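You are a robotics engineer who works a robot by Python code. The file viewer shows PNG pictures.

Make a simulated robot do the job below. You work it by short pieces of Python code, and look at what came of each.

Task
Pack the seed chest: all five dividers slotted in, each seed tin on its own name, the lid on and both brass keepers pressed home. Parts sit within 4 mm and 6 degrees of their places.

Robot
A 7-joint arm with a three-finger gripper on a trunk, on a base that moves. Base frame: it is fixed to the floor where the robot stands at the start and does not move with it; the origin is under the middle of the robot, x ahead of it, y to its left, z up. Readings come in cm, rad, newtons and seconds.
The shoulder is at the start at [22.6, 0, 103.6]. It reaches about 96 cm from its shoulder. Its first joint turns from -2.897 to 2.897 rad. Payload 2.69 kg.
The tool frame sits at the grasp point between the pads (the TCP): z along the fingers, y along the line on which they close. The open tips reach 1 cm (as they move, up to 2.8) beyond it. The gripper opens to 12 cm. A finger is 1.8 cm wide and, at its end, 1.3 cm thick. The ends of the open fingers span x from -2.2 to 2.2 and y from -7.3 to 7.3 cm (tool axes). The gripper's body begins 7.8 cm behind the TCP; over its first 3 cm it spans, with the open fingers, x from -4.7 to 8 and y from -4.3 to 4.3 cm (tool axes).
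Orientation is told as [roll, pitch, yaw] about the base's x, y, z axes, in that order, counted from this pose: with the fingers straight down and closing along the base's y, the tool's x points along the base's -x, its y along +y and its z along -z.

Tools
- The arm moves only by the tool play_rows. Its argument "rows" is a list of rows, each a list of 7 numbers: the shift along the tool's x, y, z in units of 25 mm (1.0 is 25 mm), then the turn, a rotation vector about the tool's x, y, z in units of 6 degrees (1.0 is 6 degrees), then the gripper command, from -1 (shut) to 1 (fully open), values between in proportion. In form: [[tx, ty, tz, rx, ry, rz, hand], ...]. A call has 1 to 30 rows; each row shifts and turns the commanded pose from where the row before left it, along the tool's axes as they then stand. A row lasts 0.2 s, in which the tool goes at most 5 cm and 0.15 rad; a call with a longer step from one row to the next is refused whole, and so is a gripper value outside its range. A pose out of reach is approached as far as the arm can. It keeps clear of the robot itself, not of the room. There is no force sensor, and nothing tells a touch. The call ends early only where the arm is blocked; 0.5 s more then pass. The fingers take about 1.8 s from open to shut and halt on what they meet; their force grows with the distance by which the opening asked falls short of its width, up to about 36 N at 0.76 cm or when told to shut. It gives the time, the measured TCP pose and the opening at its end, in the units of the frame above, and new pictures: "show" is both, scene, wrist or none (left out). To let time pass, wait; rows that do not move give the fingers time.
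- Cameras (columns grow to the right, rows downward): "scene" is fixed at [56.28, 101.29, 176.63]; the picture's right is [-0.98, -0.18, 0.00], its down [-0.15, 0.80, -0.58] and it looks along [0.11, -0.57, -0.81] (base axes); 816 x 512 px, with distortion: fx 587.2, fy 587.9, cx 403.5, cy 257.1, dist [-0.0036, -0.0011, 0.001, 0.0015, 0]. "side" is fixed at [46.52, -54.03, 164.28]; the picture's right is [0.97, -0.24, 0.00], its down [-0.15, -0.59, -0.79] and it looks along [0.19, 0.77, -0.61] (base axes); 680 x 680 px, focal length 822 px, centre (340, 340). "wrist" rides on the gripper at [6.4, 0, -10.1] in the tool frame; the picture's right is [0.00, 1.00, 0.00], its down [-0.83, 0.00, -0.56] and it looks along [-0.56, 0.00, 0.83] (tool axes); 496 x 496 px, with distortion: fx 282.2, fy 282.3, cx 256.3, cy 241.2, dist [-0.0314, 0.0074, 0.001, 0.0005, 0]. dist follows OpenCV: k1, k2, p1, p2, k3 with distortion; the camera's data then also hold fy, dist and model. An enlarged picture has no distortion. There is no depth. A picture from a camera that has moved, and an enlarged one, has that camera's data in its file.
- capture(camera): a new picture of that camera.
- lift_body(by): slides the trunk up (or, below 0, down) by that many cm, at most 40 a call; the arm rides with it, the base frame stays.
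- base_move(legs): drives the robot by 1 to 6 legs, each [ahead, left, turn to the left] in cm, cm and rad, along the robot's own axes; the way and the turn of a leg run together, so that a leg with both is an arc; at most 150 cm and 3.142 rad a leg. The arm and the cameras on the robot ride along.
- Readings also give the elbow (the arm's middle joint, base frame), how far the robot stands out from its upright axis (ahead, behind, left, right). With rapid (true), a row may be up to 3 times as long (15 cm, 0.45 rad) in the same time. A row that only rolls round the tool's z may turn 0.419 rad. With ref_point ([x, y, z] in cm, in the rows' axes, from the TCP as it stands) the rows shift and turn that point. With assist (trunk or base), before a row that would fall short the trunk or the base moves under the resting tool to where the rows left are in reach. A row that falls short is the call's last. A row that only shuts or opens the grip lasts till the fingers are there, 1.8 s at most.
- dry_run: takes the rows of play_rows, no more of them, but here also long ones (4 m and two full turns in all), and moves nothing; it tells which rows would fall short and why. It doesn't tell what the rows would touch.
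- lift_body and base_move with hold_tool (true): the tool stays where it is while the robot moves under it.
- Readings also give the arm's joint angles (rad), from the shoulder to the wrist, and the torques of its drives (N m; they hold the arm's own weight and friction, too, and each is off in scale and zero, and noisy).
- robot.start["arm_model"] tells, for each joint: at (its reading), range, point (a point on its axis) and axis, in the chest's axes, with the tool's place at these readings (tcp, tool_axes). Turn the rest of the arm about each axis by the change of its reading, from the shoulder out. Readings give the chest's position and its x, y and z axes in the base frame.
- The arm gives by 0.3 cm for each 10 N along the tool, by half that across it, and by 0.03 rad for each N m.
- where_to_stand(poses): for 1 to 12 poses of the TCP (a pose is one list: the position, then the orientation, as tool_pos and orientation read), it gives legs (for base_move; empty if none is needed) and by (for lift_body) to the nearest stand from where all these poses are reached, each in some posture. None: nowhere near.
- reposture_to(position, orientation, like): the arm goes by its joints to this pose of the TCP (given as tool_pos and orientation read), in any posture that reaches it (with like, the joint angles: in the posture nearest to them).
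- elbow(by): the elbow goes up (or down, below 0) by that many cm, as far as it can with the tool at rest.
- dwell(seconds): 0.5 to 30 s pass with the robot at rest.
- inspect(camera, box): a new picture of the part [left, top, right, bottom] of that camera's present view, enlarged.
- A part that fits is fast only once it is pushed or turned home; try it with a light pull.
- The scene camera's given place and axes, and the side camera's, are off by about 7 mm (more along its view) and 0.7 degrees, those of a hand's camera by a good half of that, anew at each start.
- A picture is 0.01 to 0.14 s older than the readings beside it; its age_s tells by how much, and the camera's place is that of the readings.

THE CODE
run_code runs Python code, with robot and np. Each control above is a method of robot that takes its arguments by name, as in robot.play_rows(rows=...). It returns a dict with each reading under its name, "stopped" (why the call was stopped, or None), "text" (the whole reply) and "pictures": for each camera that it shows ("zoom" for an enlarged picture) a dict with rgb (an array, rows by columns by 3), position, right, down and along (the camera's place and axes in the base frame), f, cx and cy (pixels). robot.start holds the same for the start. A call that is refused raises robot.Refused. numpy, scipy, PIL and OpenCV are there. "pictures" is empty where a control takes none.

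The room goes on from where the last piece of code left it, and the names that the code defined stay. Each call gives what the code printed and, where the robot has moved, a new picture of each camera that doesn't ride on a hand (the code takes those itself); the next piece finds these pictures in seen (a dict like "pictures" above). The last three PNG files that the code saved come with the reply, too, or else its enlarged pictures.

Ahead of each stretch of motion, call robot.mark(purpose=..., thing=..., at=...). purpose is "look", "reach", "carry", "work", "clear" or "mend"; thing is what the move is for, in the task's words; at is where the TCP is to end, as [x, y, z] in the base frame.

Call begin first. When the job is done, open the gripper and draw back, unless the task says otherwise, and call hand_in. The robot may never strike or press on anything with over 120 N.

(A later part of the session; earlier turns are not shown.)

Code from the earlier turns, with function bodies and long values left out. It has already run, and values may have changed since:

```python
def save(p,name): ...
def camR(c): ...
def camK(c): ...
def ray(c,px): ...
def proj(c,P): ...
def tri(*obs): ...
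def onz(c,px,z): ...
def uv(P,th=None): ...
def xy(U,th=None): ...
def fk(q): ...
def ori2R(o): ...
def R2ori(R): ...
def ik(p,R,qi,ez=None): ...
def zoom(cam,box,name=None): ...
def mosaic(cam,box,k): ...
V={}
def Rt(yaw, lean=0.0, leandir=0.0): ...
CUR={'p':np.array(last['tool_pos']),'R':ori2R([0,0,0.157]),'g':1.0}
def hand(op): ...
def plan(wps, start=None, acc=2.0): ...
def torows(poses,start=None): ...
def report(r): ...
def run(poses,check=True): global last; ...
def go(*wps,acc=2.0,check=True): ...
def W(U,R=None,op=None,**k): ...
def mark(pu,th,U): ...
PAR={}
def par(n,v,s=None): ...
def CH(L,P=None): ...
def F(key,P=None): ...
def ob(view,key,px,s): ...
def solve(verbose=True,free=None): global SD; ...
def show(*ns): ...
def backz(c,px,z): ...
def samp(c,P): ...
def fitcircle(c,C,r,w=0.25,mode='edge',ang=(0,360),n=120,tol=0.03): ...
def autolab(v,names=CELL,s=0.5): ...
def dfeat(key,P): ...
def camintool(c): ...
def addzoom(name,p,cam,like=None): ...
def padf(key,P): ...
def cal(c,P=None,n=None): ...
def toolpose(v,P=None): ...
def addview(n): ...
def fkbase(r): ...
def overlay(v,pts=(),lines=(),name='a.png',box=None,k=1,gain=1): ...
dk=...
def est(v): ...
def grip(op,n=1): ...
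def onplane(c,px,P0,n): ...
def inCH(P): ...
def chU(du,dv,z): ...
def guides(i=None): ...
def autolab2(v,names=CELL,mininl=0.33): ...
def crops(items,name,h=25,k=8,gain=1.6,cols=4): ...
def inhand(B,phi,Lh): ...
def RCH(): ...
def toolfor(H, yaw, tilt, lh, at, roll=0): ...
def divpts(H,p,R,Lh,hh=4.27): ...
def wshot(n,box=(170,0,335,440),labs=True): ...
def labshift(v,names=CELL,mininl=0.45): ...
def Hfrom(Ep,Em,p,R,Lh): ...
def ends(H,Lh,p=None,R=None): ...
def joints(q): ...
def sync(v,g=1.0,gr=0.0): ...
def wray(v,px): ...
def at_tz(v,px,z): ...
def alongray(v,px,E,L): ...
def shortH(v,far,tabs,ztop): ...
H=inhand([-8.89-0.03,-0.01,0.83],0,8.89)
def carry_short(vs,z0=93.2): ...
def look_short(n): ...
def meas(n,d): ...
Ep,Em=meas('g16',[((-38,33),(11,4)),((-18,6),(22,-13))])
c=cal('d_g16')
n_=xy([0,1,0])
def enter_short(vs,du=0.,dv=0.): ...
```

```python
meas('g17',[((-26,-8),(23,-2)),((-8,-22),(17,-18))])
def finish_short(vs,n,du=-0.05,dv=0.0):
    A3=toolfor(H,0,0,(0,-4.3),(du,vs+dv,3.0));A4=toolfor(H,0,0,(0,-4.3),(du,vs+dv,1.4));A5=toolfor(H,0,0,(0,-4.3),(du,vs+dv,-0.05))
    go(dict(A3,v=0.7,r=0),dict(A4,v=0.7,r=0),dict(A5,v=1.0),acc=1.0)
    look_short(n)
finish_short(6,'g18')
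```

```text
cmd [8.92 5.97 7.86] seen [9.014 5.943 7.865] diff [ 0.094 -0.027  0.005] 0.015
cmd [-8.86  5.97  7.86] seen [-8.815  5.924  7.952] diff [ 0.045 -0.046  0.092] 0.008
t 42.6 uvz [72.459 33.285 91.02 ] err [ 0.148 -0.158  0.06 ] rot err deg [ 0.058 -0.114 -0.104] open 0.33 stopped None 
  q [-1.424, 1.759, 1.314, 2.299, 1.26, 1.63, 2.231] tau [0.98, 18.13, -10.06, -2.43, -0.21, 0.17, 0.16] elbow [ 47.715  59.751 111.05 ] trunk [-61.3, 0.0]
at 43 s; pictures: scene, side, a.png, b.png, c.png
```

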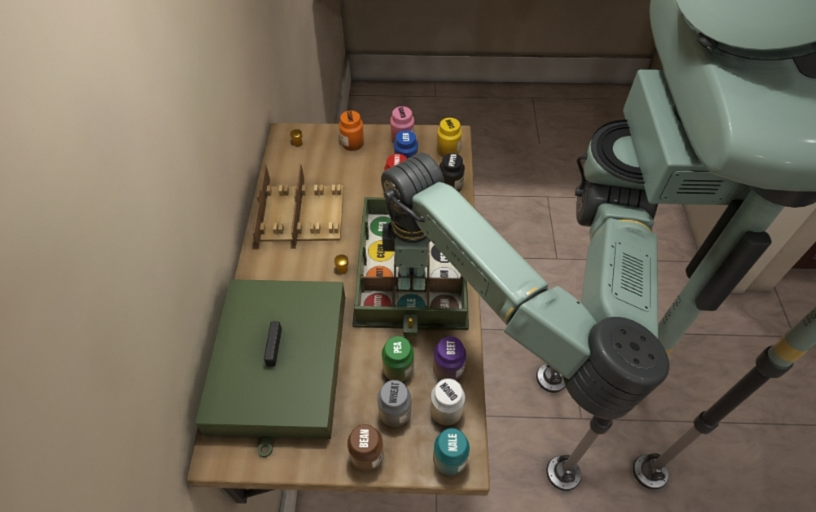

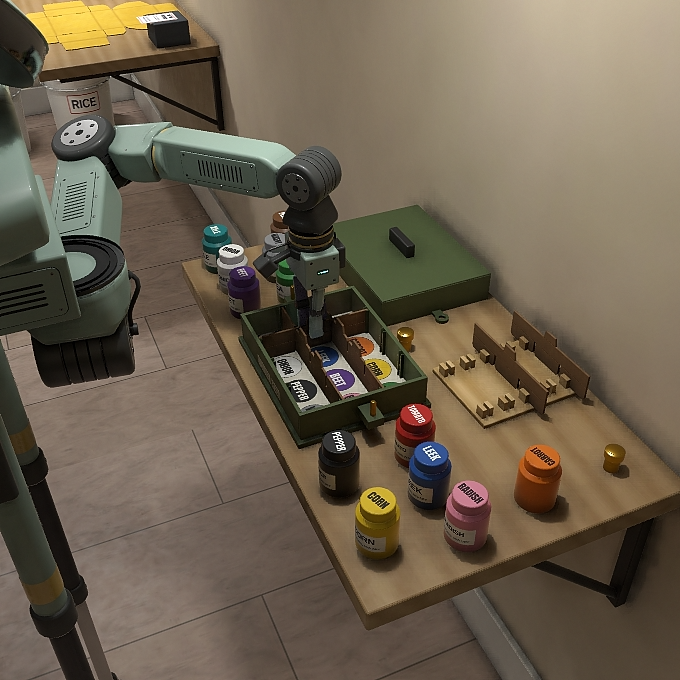

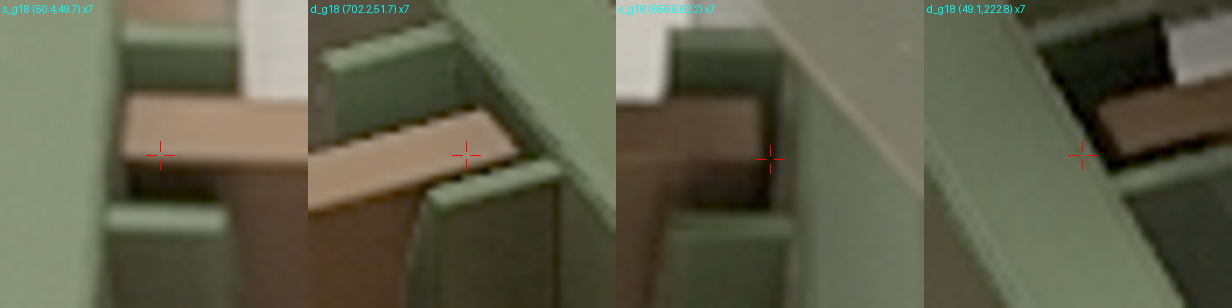

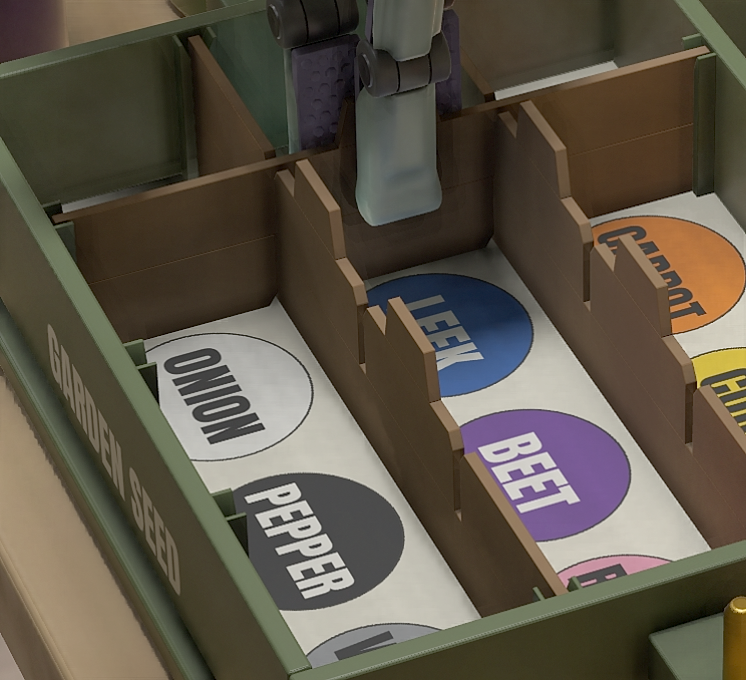

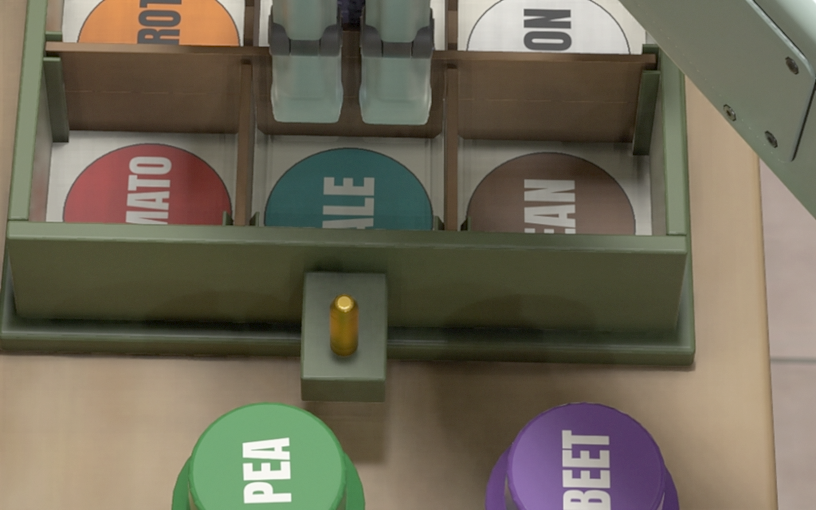

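```python
U=uv(CUR['p']);mark('clear','short divider',U+[0,0,5])
grip(2.2)
u,v,a=PAR['d3'];mark('reach','second short divider',(u,v,90.85))
go(W(U+[0,0,4.6],op=2.4,v=3.5,r=0.8),W((u,v,96.6),Rt(90+np.degrees(a)),r=1.5),W((u,v,93),op=2.0,v=2.5,r=0),W((u,v,90.85),op=1.6,v=1.2))
grip(0)
wshot('w19',labs=False);overlay('w19',[F(k) for k in dk],name='a.png',gain=1.4)
V['d_g19']=mosaic('side',[470,200,600,430],6);overlay('d_g19',[],[],name='b.png',gain=1.6)
V['s_g19']=mosaic('scene',[235,70,345,260],6);overlay('s_g19',[],[],name='c.png',gain=1.4)
```

```text
t 43.4 uvz [72.451 33.296 91.02 ] err [ 0.14  -0.147  0.06 ] rot err deg [ 0.058 -0.114 -0.104] open 2.21 stopped None 
  q [-1.426, 1.759, 1.314, 2.299, 1.26, 1.63, 2.231] tau [0.33, 18.42, -10.94, -3.14, 0.11, 0.06, 0.11] elbow [ 47.715  59.751 111.05 ] trunk [-61.3, 0.0]
t 47.6 uvz [95.383 14.76  90.71 ] err [ 0.142 -0.131 -0.14 ] rot err deg [-0.06   0.055 -0.088] open 1.56 stopped None 
  q [-0.56, 1.883, 1.644, 1.466, 1.251, 1.534, 0.644] tau [0.16, 29.33, -12.41, -3.16, 0.05, -0.05, 0.1] elbow [ 69.943  40.477 114.38 ] trunk [-61.3, 0.0]
t 48.6 uvz [95.383 14.76  90.71 ] err [ 0.142 -0.131 -0.14 ] rot err deg [-0.06   0.055 -0.088] open 0.32 stopped None 
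  q [-0.56, 1.883, 1.644, 1.466, 1.251, 1.534, 0.644] tau [0.59, 28.55, -12.4, -3.27, 0.07, 0.02, 0.11] elbow [ 69.943  40.477 114.38 ] trunk [-61.3, 0.0]
est err vs cmd [ 0.165 -0.2   -0.083] [-0.054  0.209 -0.053]
at 49 s; pictures: scene, side, a.png, b.png, c.png
```

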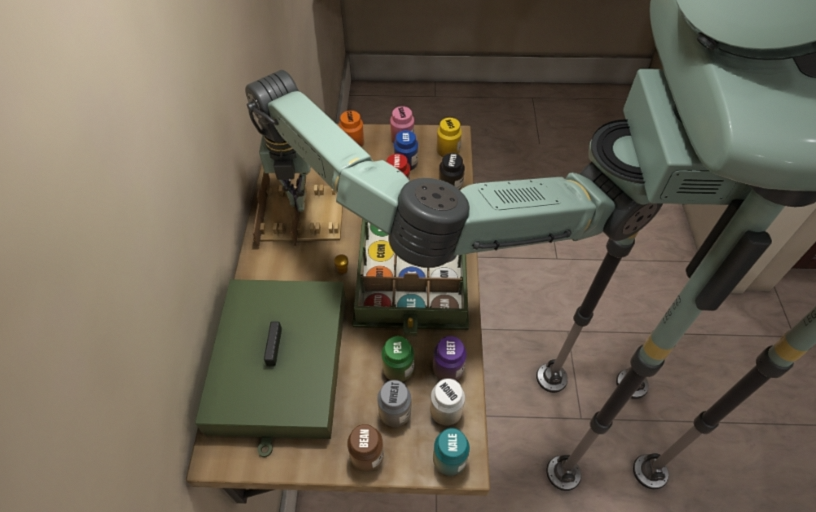

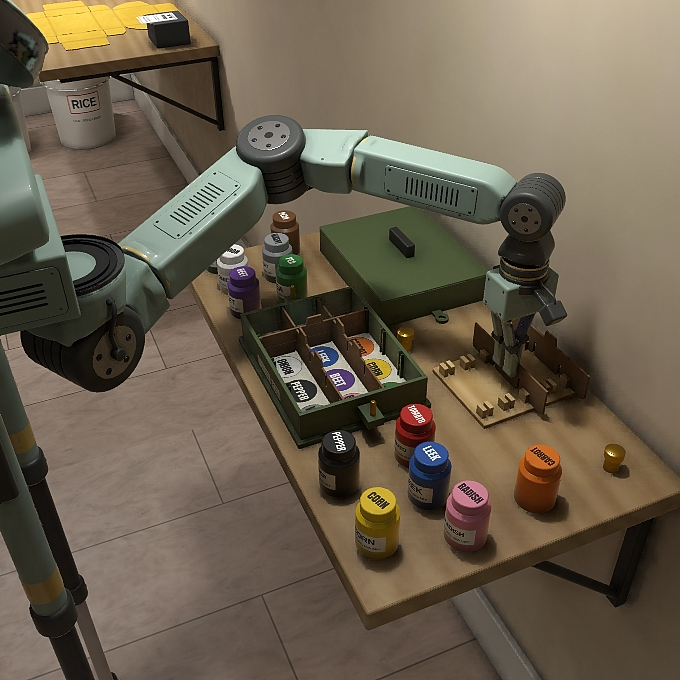

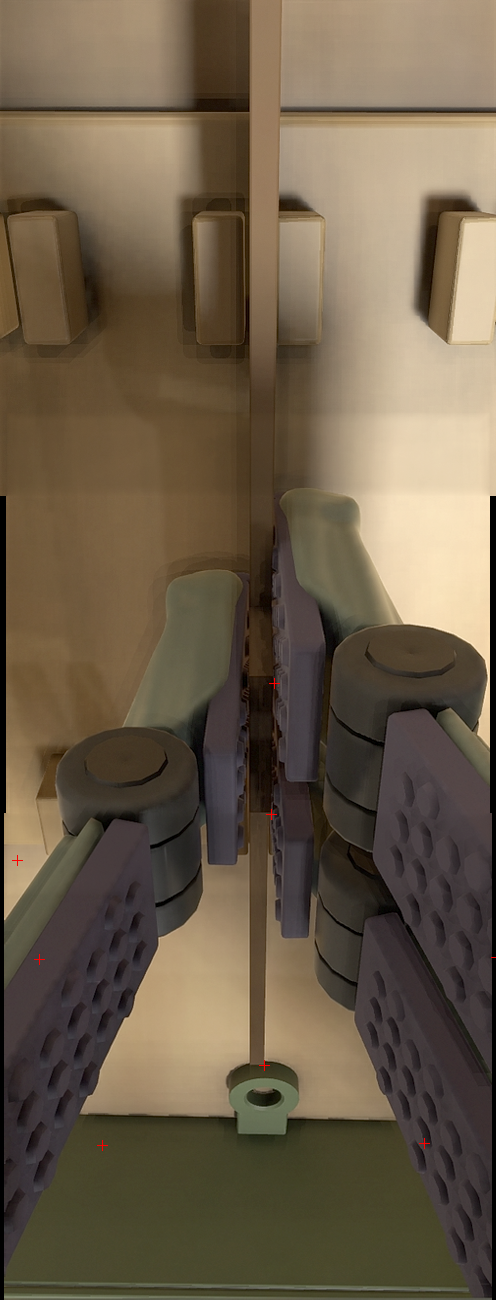

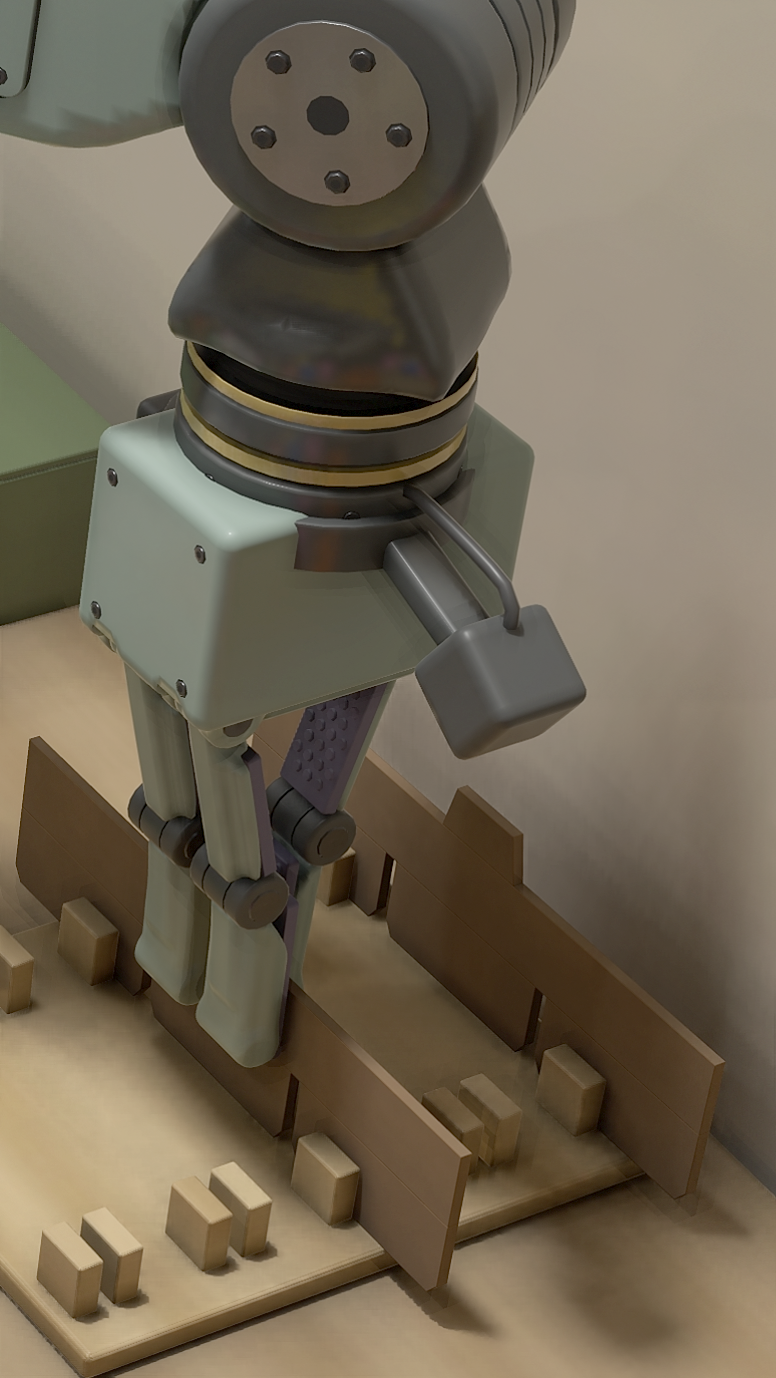

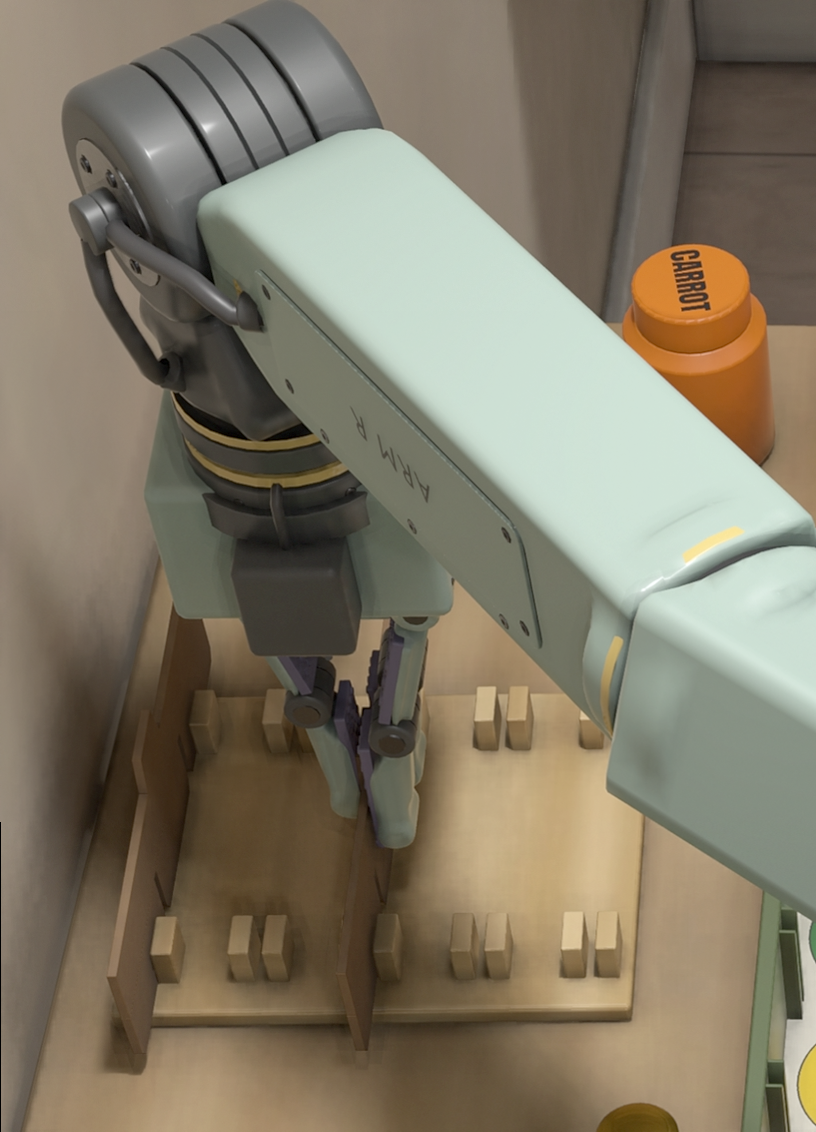

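```python
crops([('d_g19',F(('de',5,-1))),('s_g19',F(('de',5,1))),('d_g19',F(('de',3,-1))),('s_g19',F(('de',3,1))),('d_g19',F(('dt',5,0,-1))),('s_g19',F(('dt',5,0,-1)))],'a.png',h=22,k=7,cols=3)
p,R=toolpose('w19');c=cal('s_g19')
for px in[(176,616),(451,614),(146,490)]:
    for xx in(-2.75,-3): print(px,R.T@(onplane(c,px,p+R@[xx,0,0],R[:,0])-p),end=' ')
    print()
c=cal('d_g19')
for px in[(112,477),(200,553),(96,609),(182,689)]: print('screw',R.T@(onplane(c,px,p+R@[0,4.0,0],R[:,1])-p))
for px in[(533,452),(230,548),(200,730)]: print('body',R.T@(onplane(c,px,p+R@[2.75,0,0],R[:,0])-p))
overlay('d_g19',[],[],name='b.png',gain=1.6,box=(20,1140,300,1378),k=3)
```

```text
(176, 616) [-2.75  -4.067 -8.715] (176, 616) [-3.    -3.981 -8.973] 
(451, 614) [-2.75   4.213 -8.657] (451, 614) [-3.     4.27  -8.916] 
(146, 490) [ -2.75   -3.877 -13.912] (146, 490) [ -3.     -3.792 -14.153] 
screw [ -2.1     4.    -12.374]
screw [  1.323   4.    -12.408]
screw [-2.084  4.    -8.797]
screw [ 1.353  4.    -8.772]
body [  2.75   -3.62  -13.695]
body [  2.75    4.361 -13.513]
body [ 2.75   4.47  -8.707]
at 49 s; pictures: a.png, b.png
```

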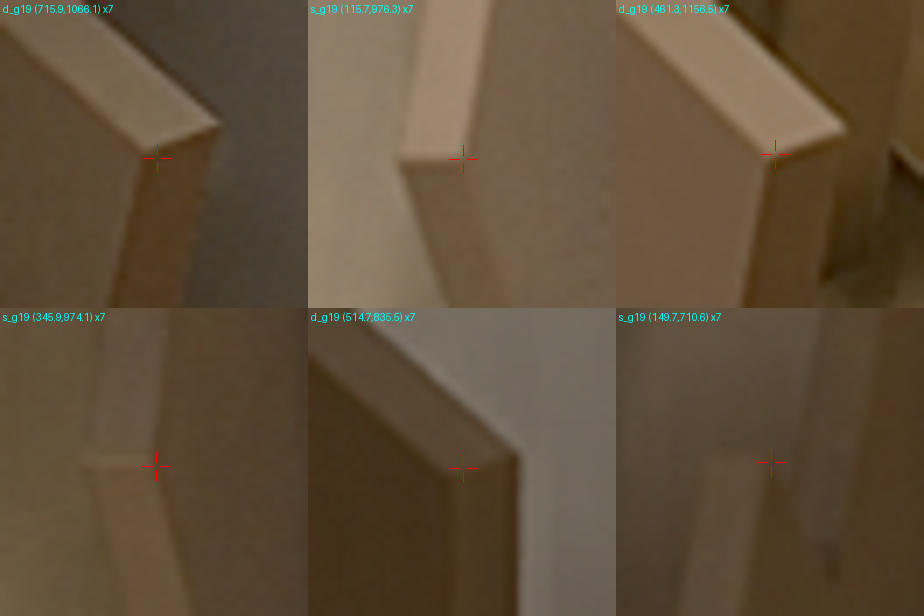

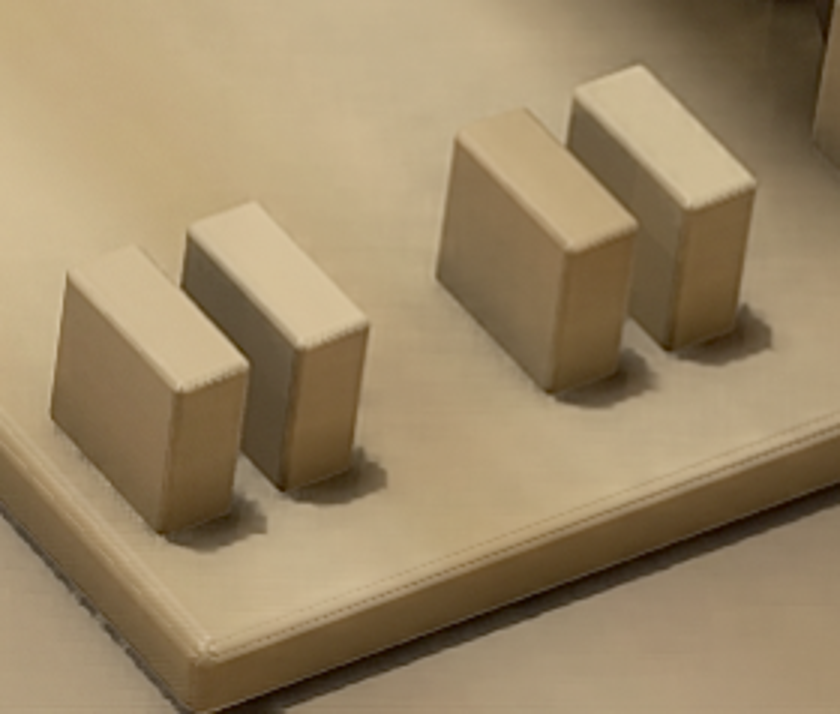

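```python
B,t=shortH('w19',(257,1065),[(261,677),(259,812)],0.72)
H=inhand([-8.89+np.mean([B[0]+8.94,np.mean([x[0] for x in t])]),-0.01,0.72],0,8.89);print(H[0])
u,v,a=PAR['d3'];U=uv(CUR['p']);nrm=np.array([np.cos(a),np.sin(a),0]);U1=U-2.3*nrm
mark('work','divider rack (draw it clear of the wall)',U1)
go(W(U+[0,0,0.25]-0.2*nrm,v=0.8,r=0),W(U1+[0,0,0.3],v=0.8),acc=1.0)
carry_short(0);look_short('g20')
V['d_r20']=mosaic('side',[465,300,578,413],6)
```

```text
far [-9.035 -0.001  0.72 ] tab [array([ 0.96 , -0.006, -0.62 ]), array([-1.191, -0.017, -0.62 ])] centre from far -0.09511294540664465 from tab -0.11554912962654296
[-0.105 -0.01   0.72 ]
t 49.8 uvz [93.113 14.806 91.07 ] err [ 0.169  0.008 -0.08 ] rot err deg [-0.055 -0.06  -0.088] open 0.32 stopped None 
  q [-0.607, 1.901, 1.623, 1.562, 1.241, 1.524, 0.592] tau [0.23, 27.38, -11.91, -2.59, -0.1, 0.23, 0.13] elbow [ 69.276  41.889 115.05 ] trunk [-61.3, 0.0]
 end +8.9 top [ 8.888 -0.     9.256] bottom [8.701 0.    4.99 ]
 end -8.9 top [-8.876 -0.    10.031] bottom [-9.062 -0.     5.766]
t 54.0 uvz [72.241 27.437 96.29 ] err [-0.104 -0.006  0.042] rot err deg [-0.115  0.25  -0.041] open 0.32 stopped None 
  q [-1.25, 1.836, 1.203, 2.231, 1.091, 1.705, 2.075] tau [-0.3, 17.85, -10.13, -3.77, 0.04, 0.0, 0.1] elbow [ 53.076  56.847 114.31 ] trunk [-61.3, 0.0]
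at 54 s; pictures: scene, side, a.png, b.png, c.png
```

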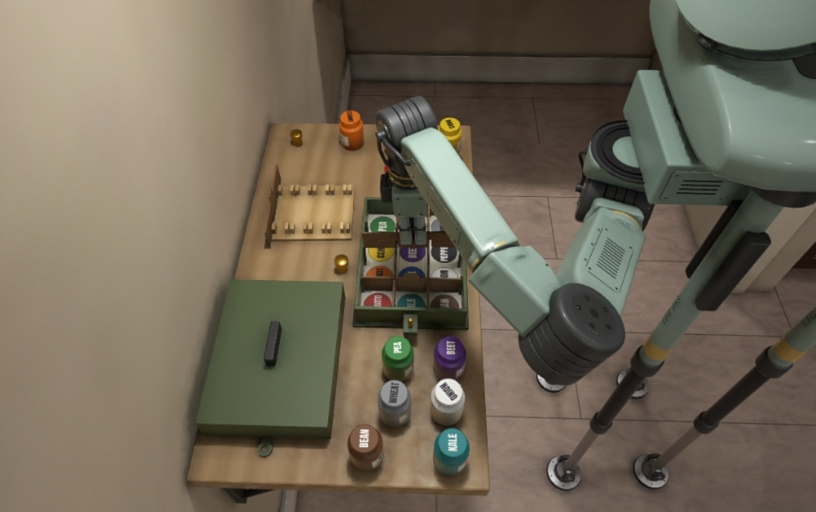

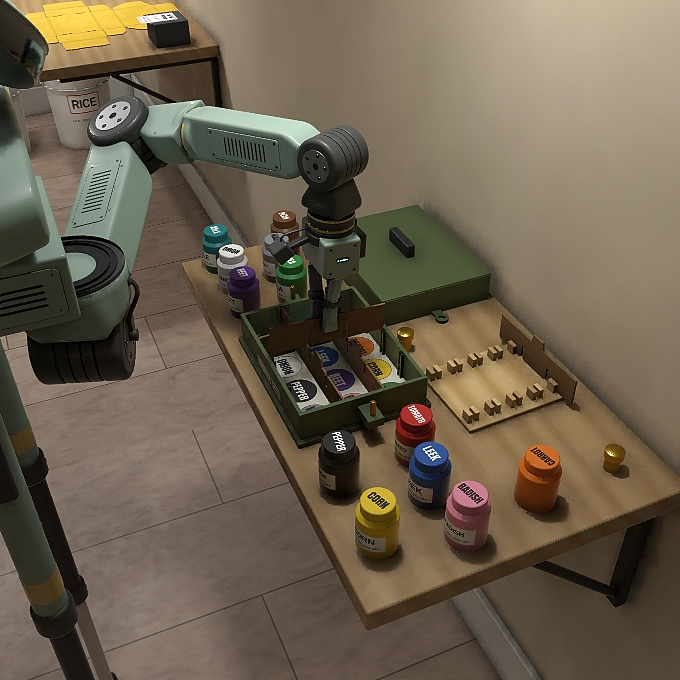

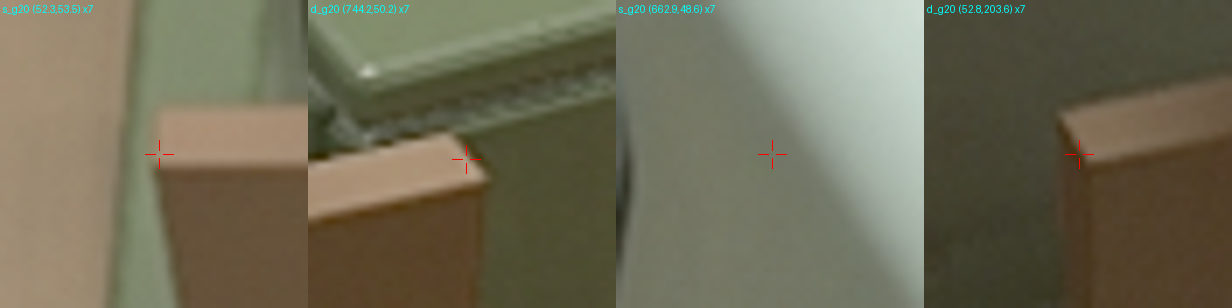

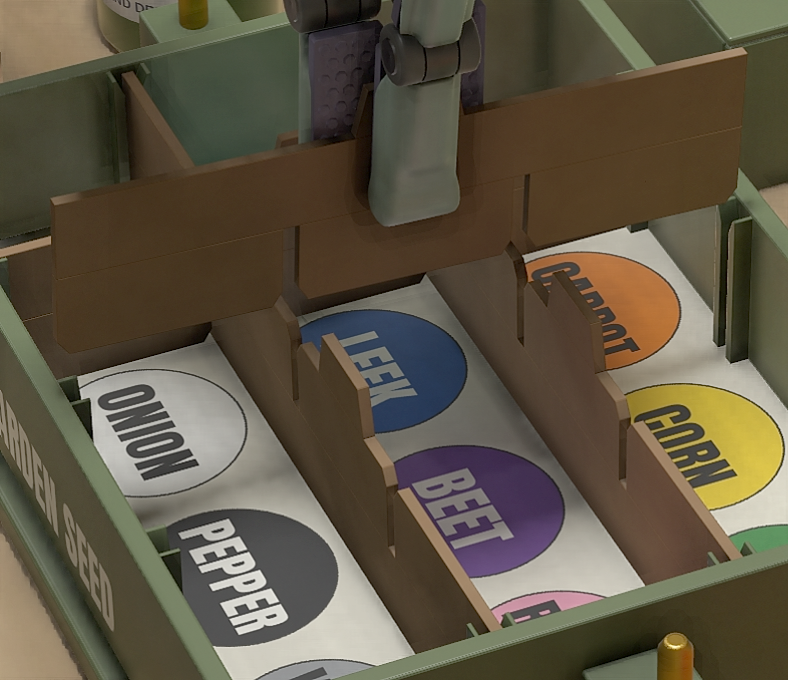

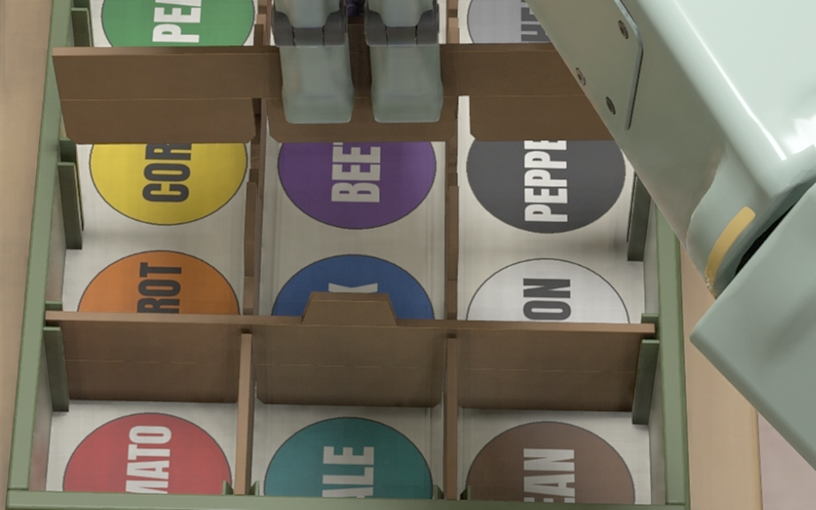

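```python
enter_short(0,-0.02,0.02);look_short('g21')
```

```text
t 55.8 uvz [72.356 27.459 94.47 ] err [ 0.009 -0.004  0.01 ] rot err deg [-0.058  0.057  0.068] open 0.32 stopped None 
  q [-1.267, 1.813, 1.227, 2.285, 1.162, 1.662, 2.058] tau [-0.01, 17.51, -10.84, -3.22, 0.22, -0.08, 0.08] elbow [ 52.872  57.477 113.54 ] trunk [-61.3, 0.0]
at 56 s; pictures: scene, side, a.png, b.png, c.png
```

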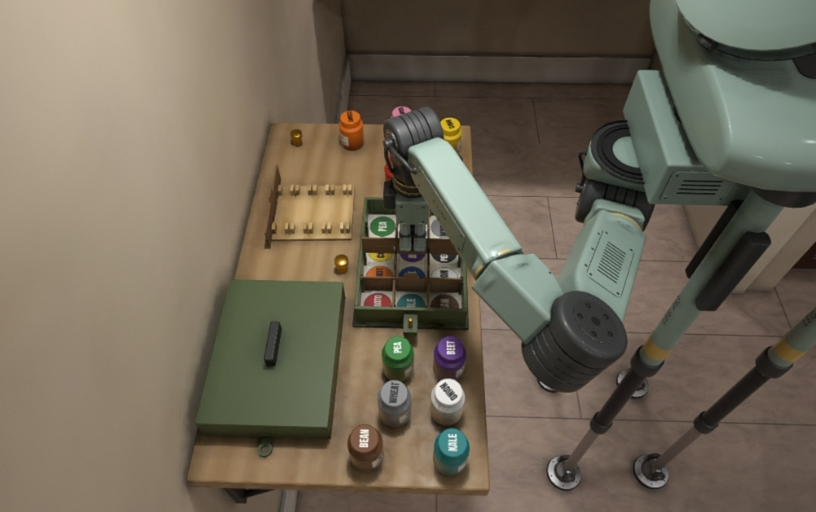

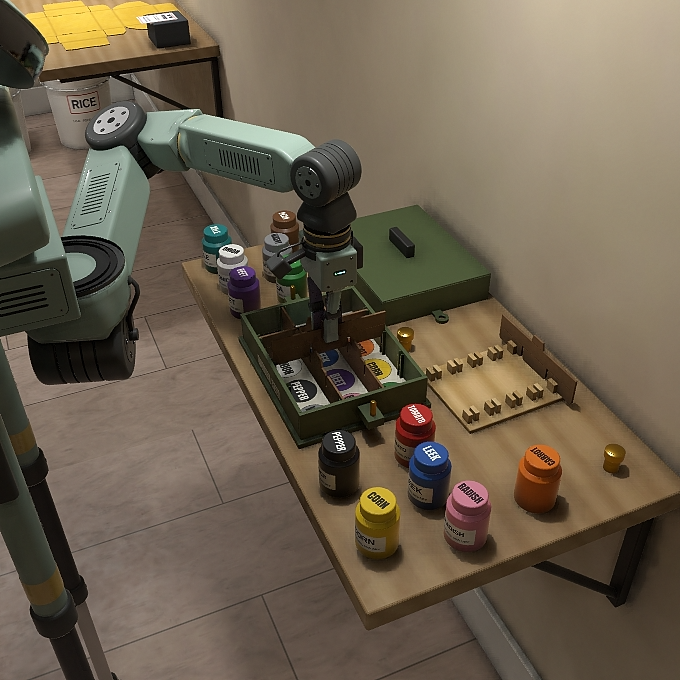

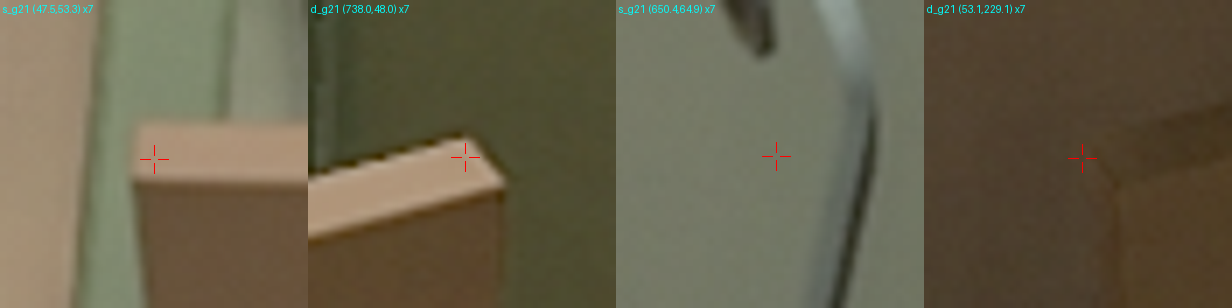

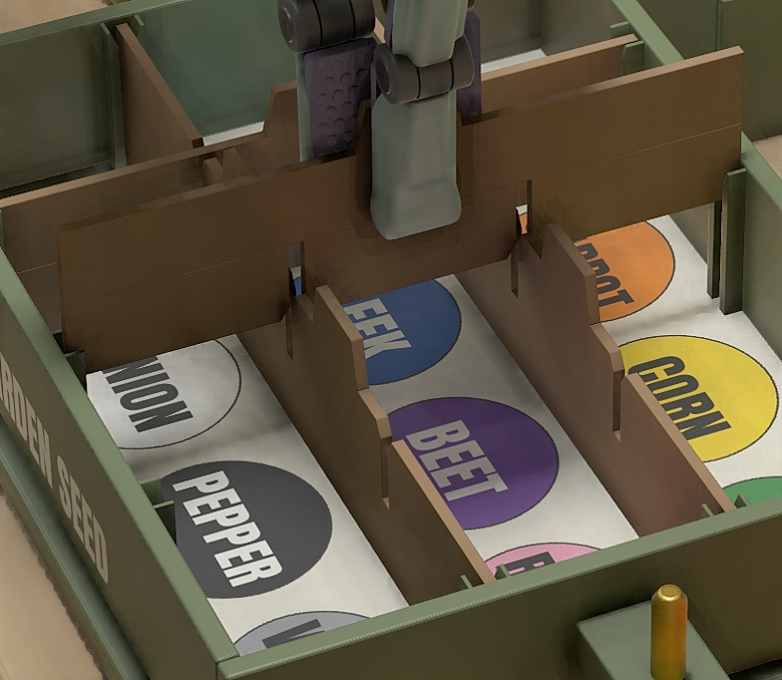

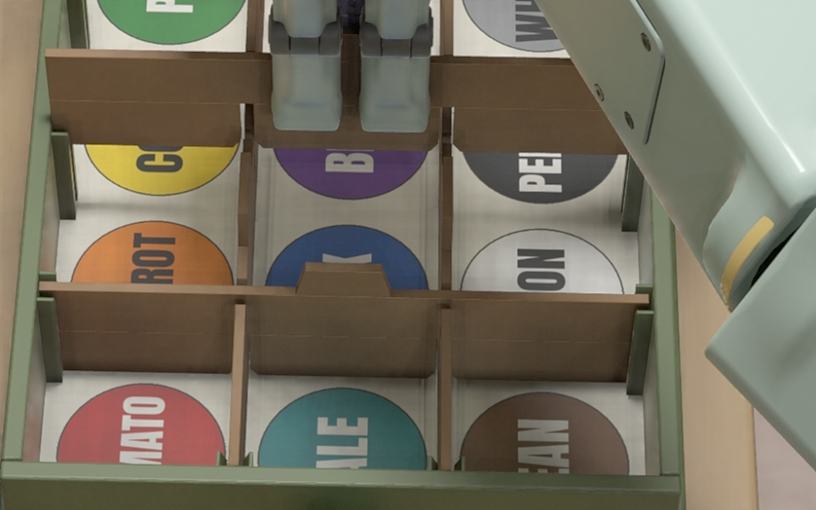

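```python
finish_short(0,'g22',du=-0.05,dv=0.03)
V['s_r22']=mosaic('scene',[245,160,360,255],6)
u,v,a=PAR['d5'];sh=xy([-2.1*np.cos(a),-2.1*np.sin(a),0])
crops([('d_r20',F(('de',5,-1))+sh),('s_r22',F(('de',5,-1))+sh),('d_r20',F(('de',5,1))+sh),('s_r22',F(('de',5,1))+sh)],'c.png',h=22,k=7)
```

```text
t 57.3 uvz [72.292 27.439 90.95 ] err [ 0.035 -0.034  0.1  ] rot err deg [ 0.058 -0.057  0.068] open 0.32 stopped None 
  q [-1.267, 1.772, 1.309, 2.327, 1.246, 1.62, 2.042] tau [0.68, 18.59, -10.01, -3.02, 0.24, -0.18, 0.12] elbow [ 53.029  57.634 111.8  ] trunk [-61.3, 0.0]
at 57 s; pictures: scene, side, a.png, b.png, c.png
```

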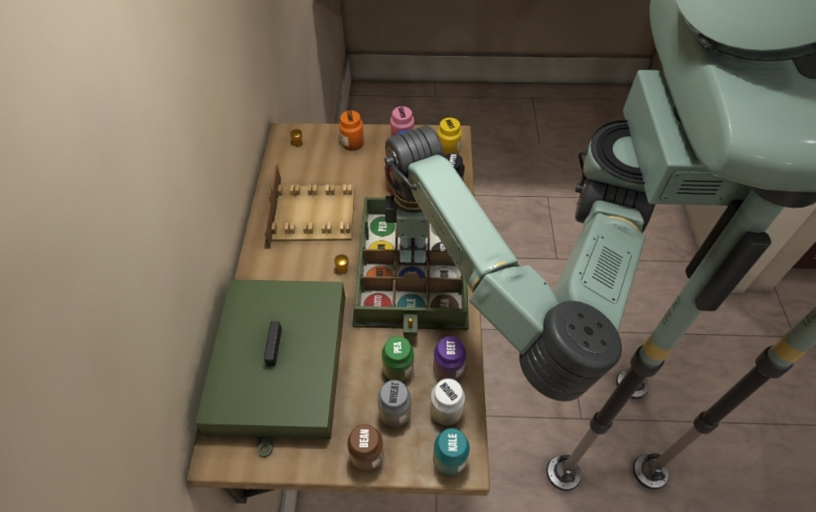

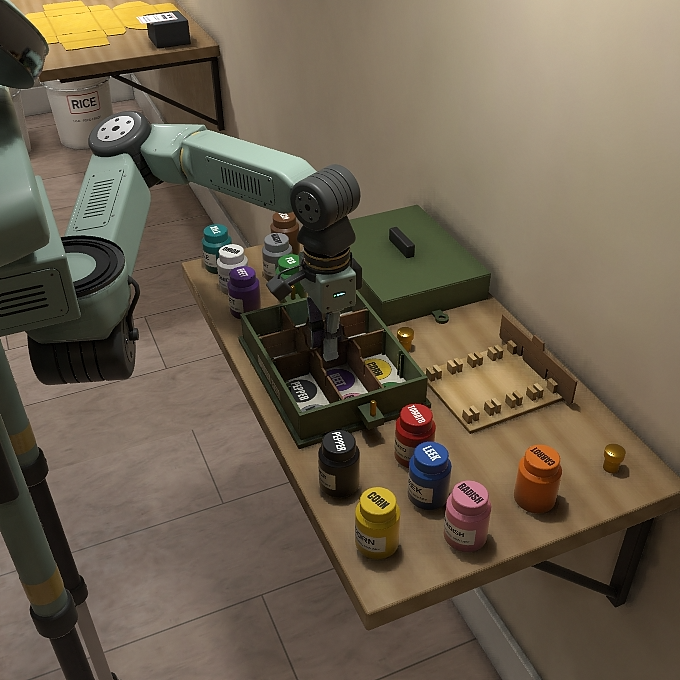

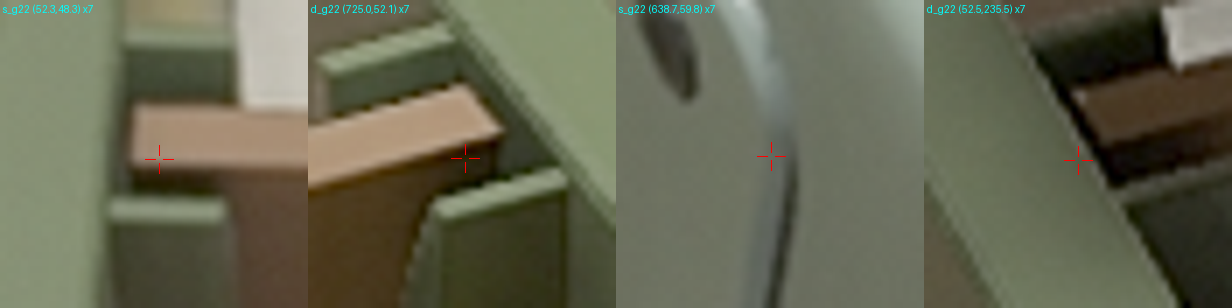

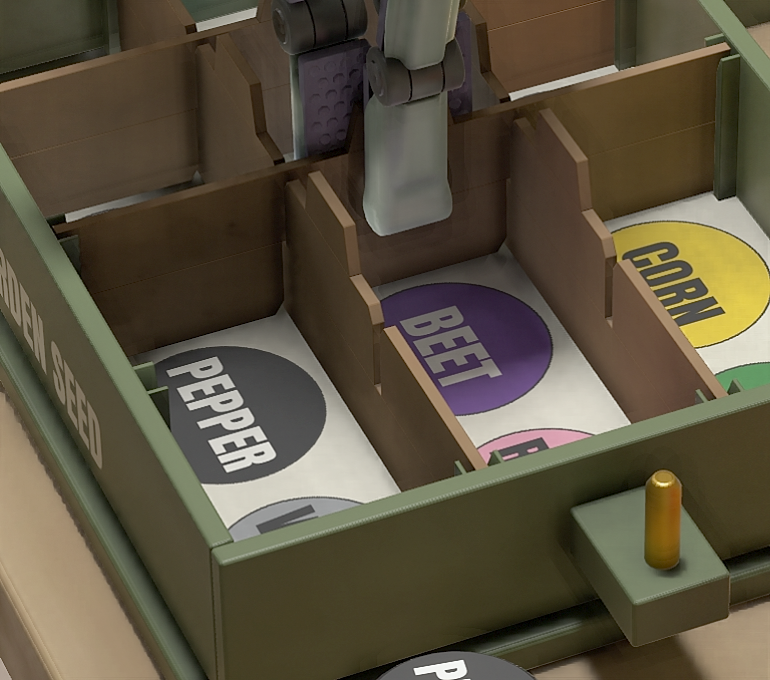

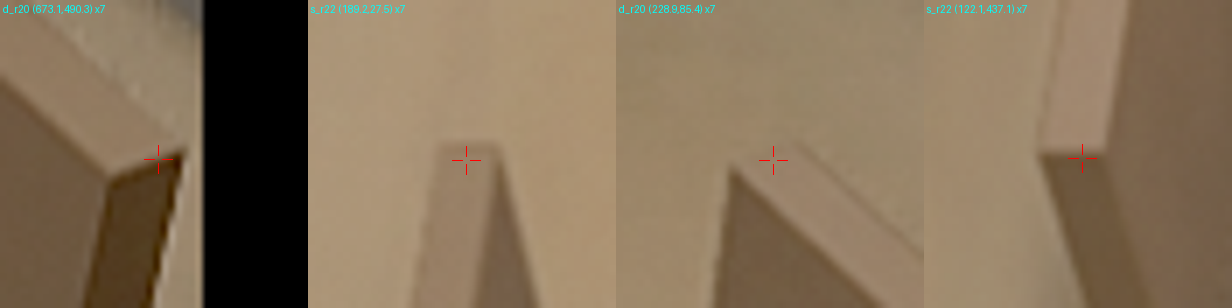

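```python
U=uv(CUR['p']);mark('clear','second short divider',U+[0,0,5])
grip(2.2)
a=np.radians(2.35);nrm=np.array([np.cos(a),np.sin(a),0]);C5=np.array([100.33-0.07,15.08,0])
ax5=lambda z:C5+[0,0,z]-nrm*(z-86.3)*np.tan(np.radians(3))
R5_=Rt(90+2.35,3,182.35);mark('reach','third short divider',ax5(90.9))
go(W(U+[0,0,4.6],op=2.4,v=3.5,r=0.8),W(ax5(96.6),R5_,r=1.5),W(ax5(93),op=2.0,v=2.5,r=0),W(ax5(90.9),op=1.6,v=1.2))
grip(0)
wshot('w23',labs=False);overlay('w23',[],name='a.png',gain=1.4)
V['d_g23']=mosaic('side',[250,280,415,440],5);overlay('d_g23',[CH([s*8.89,vv,4.32]) for s in(1,-1) for vv in(0,6)]+[CH([s*1.05,vv,5.66]) for s in(1,-1) for vv in(0,6)],[],name='b.png',gain=1.5)
```

```text
t 58.0 uvz [72.233 27.509 90.79 ] err [-0.025  0.037 -0.06 ] rot err deg [ 0.058 -0.057  0.068] open 2.16 stopped None 
  q [-1.267, 1.772, 1.312, 2.328, 1.248, 1.618, 2.042] tau [0.32, 18.19, -10.83, -2.71, 0.12, -0.01, 0.15] elbow [ 52.968  57.441 111.71 ] trunk [-61.3, 0.0]
t 62.5 uvz [100.056  14.921  91.1  ] err [ 0.037 -0.149  0.2  ] rot err deg [-0.106 -0.213  0.121] open 1.61 stopped None 
  q [-0.49, 1.876, 1.674, 1.306, 1.288, 1.517, 0.73] tau [0.23, 29.9, -11.76, -3.2, 0.11, -0.1, 0.1] elbow [ 71.498  38.276 113.95 ] trunk [-61.3, 0.0]
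t 63.2 uvz [100.046  14.923  91.09 ] err [ 0.027 -0.147  0.19 ] rot err deg [-0.106 -0.213  0.006] open 0.32 stopped None 
  q [-0.49, 1.876, 1.674, 1.306, 1.29, 1.517, 0.73] tau [0.22, 30.28, -12.36, -3.28, 0.16, -0.02, 0.17] elbow [ 71.498  38.276 113.95 ] trunk [-61.3, 0.0]
est err vs cmd [ 0.079 -0.102  0.209] [-0.153 -0.168  0.08 ]
at 63 s; pictures: scene, side, a.png, b.png
```

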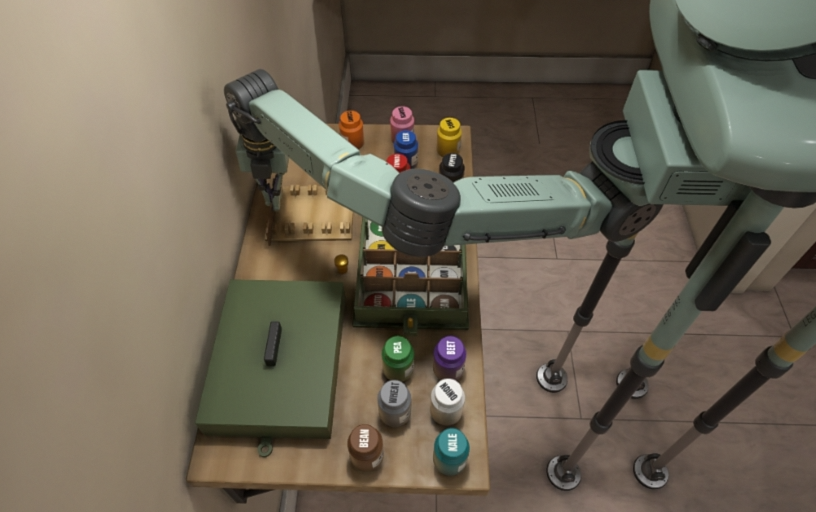

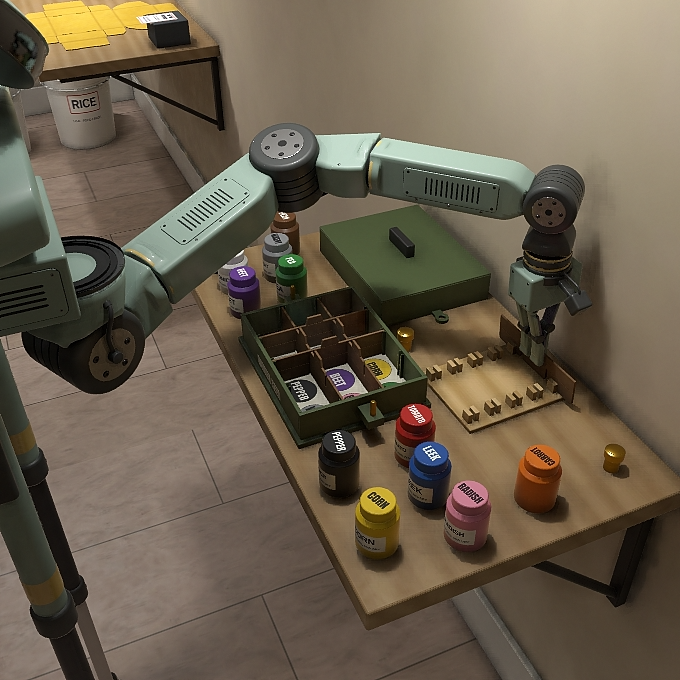

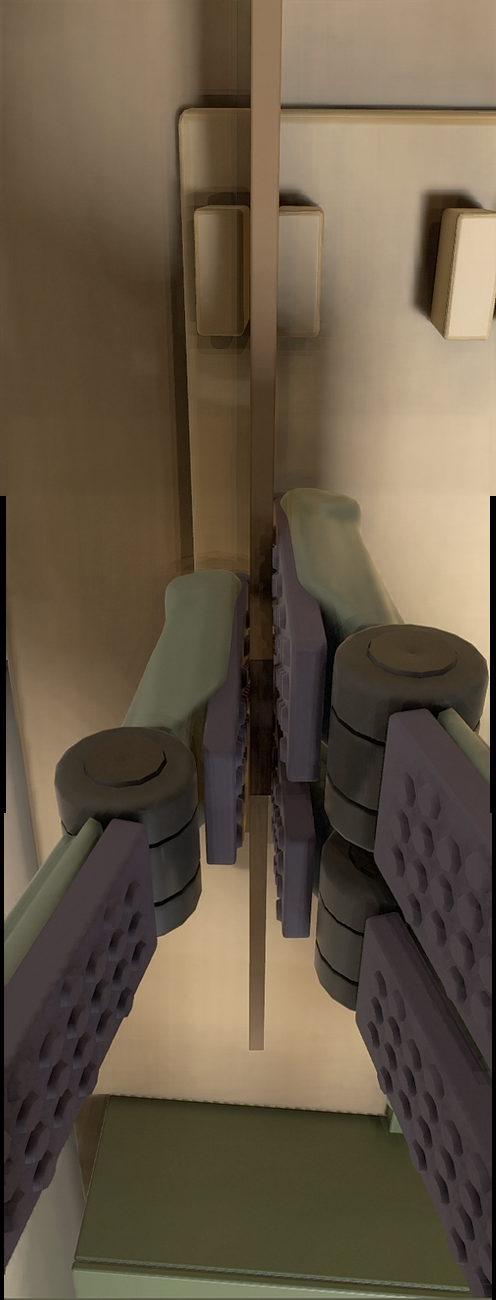

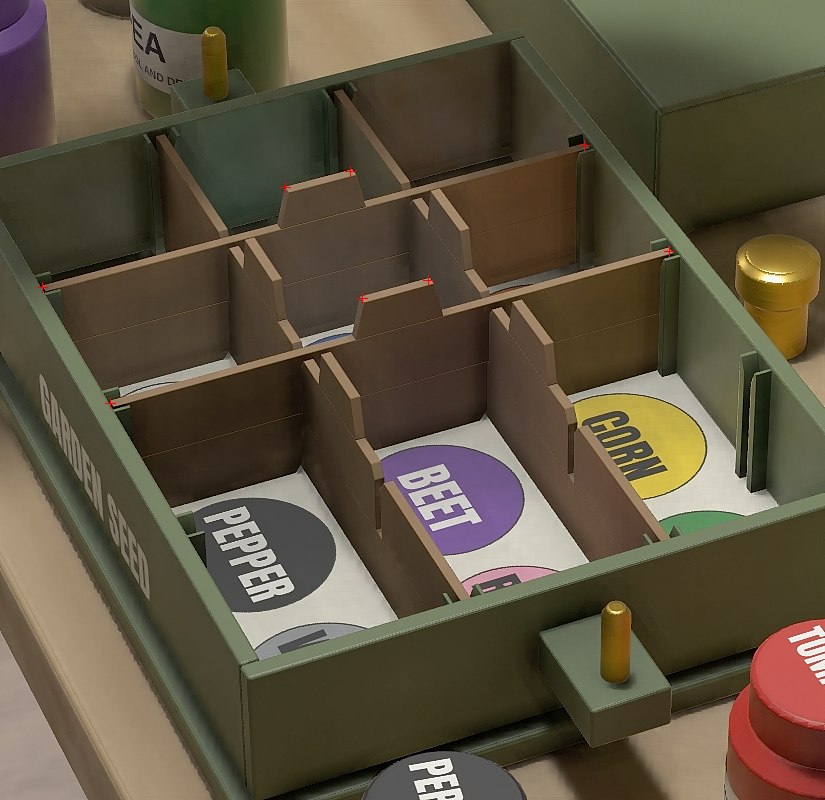

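```python
B,t=shortH('w23',(256.5,1050),[(260,660),(259,796)],1.05)
H=inhand([-8.89+np.mean([B[0]+8.94,np.mean([x[0] for x in t])]),-0.01,1.05],0,8.89);print(H[0])
A0=toolfor(H,0,2.5,(8.89,-4.3),(8.70,-6,4.51+0.45))
robot.mark(purpose='carry',thing='third short divider',at=[float(x) for x in toolfor(H,0,0,(0,-4.3),(0,-6,0))['p']])
go(W(ax5(93.2),v=2,r=0.5),W(ax5(98.8),v=3.5,r=1.5),dict(p=A0['p']+[0,0,2.2],R=A0['R'],r=1.2),dict(A0,v=0.8))
look_short('g24')
```

```text
far [-9.017 -0.011  1.05 ] tab [array([ 1.01 , -0.017, -0.29 ]), array([-1.179, -0.016, -0.29 ])] centre from far -0.07727434586526342 from tab -0.08411937924538426
[-0.081 -0.01   1.05 ]
t 67.4 uvz [72.527 21.438 96.53 ] err [ 0.12  -0.005 -0.046] rot err deg [0.056 0.193 0.238] open 0.32 stopped None 
  q [-1.052, 1.799, 1.182, 2.218, 1.105, 1.745, 1.88] tau [0.37, 19.34, -10.88, -3.68, -0.02, 0.1, 0.18] elbow [ 58.99   53.723 112.79 ] trunk [-61.3, 0.0]
at 67 s; pictures: scene, side, a.png, b.png, c.png
```

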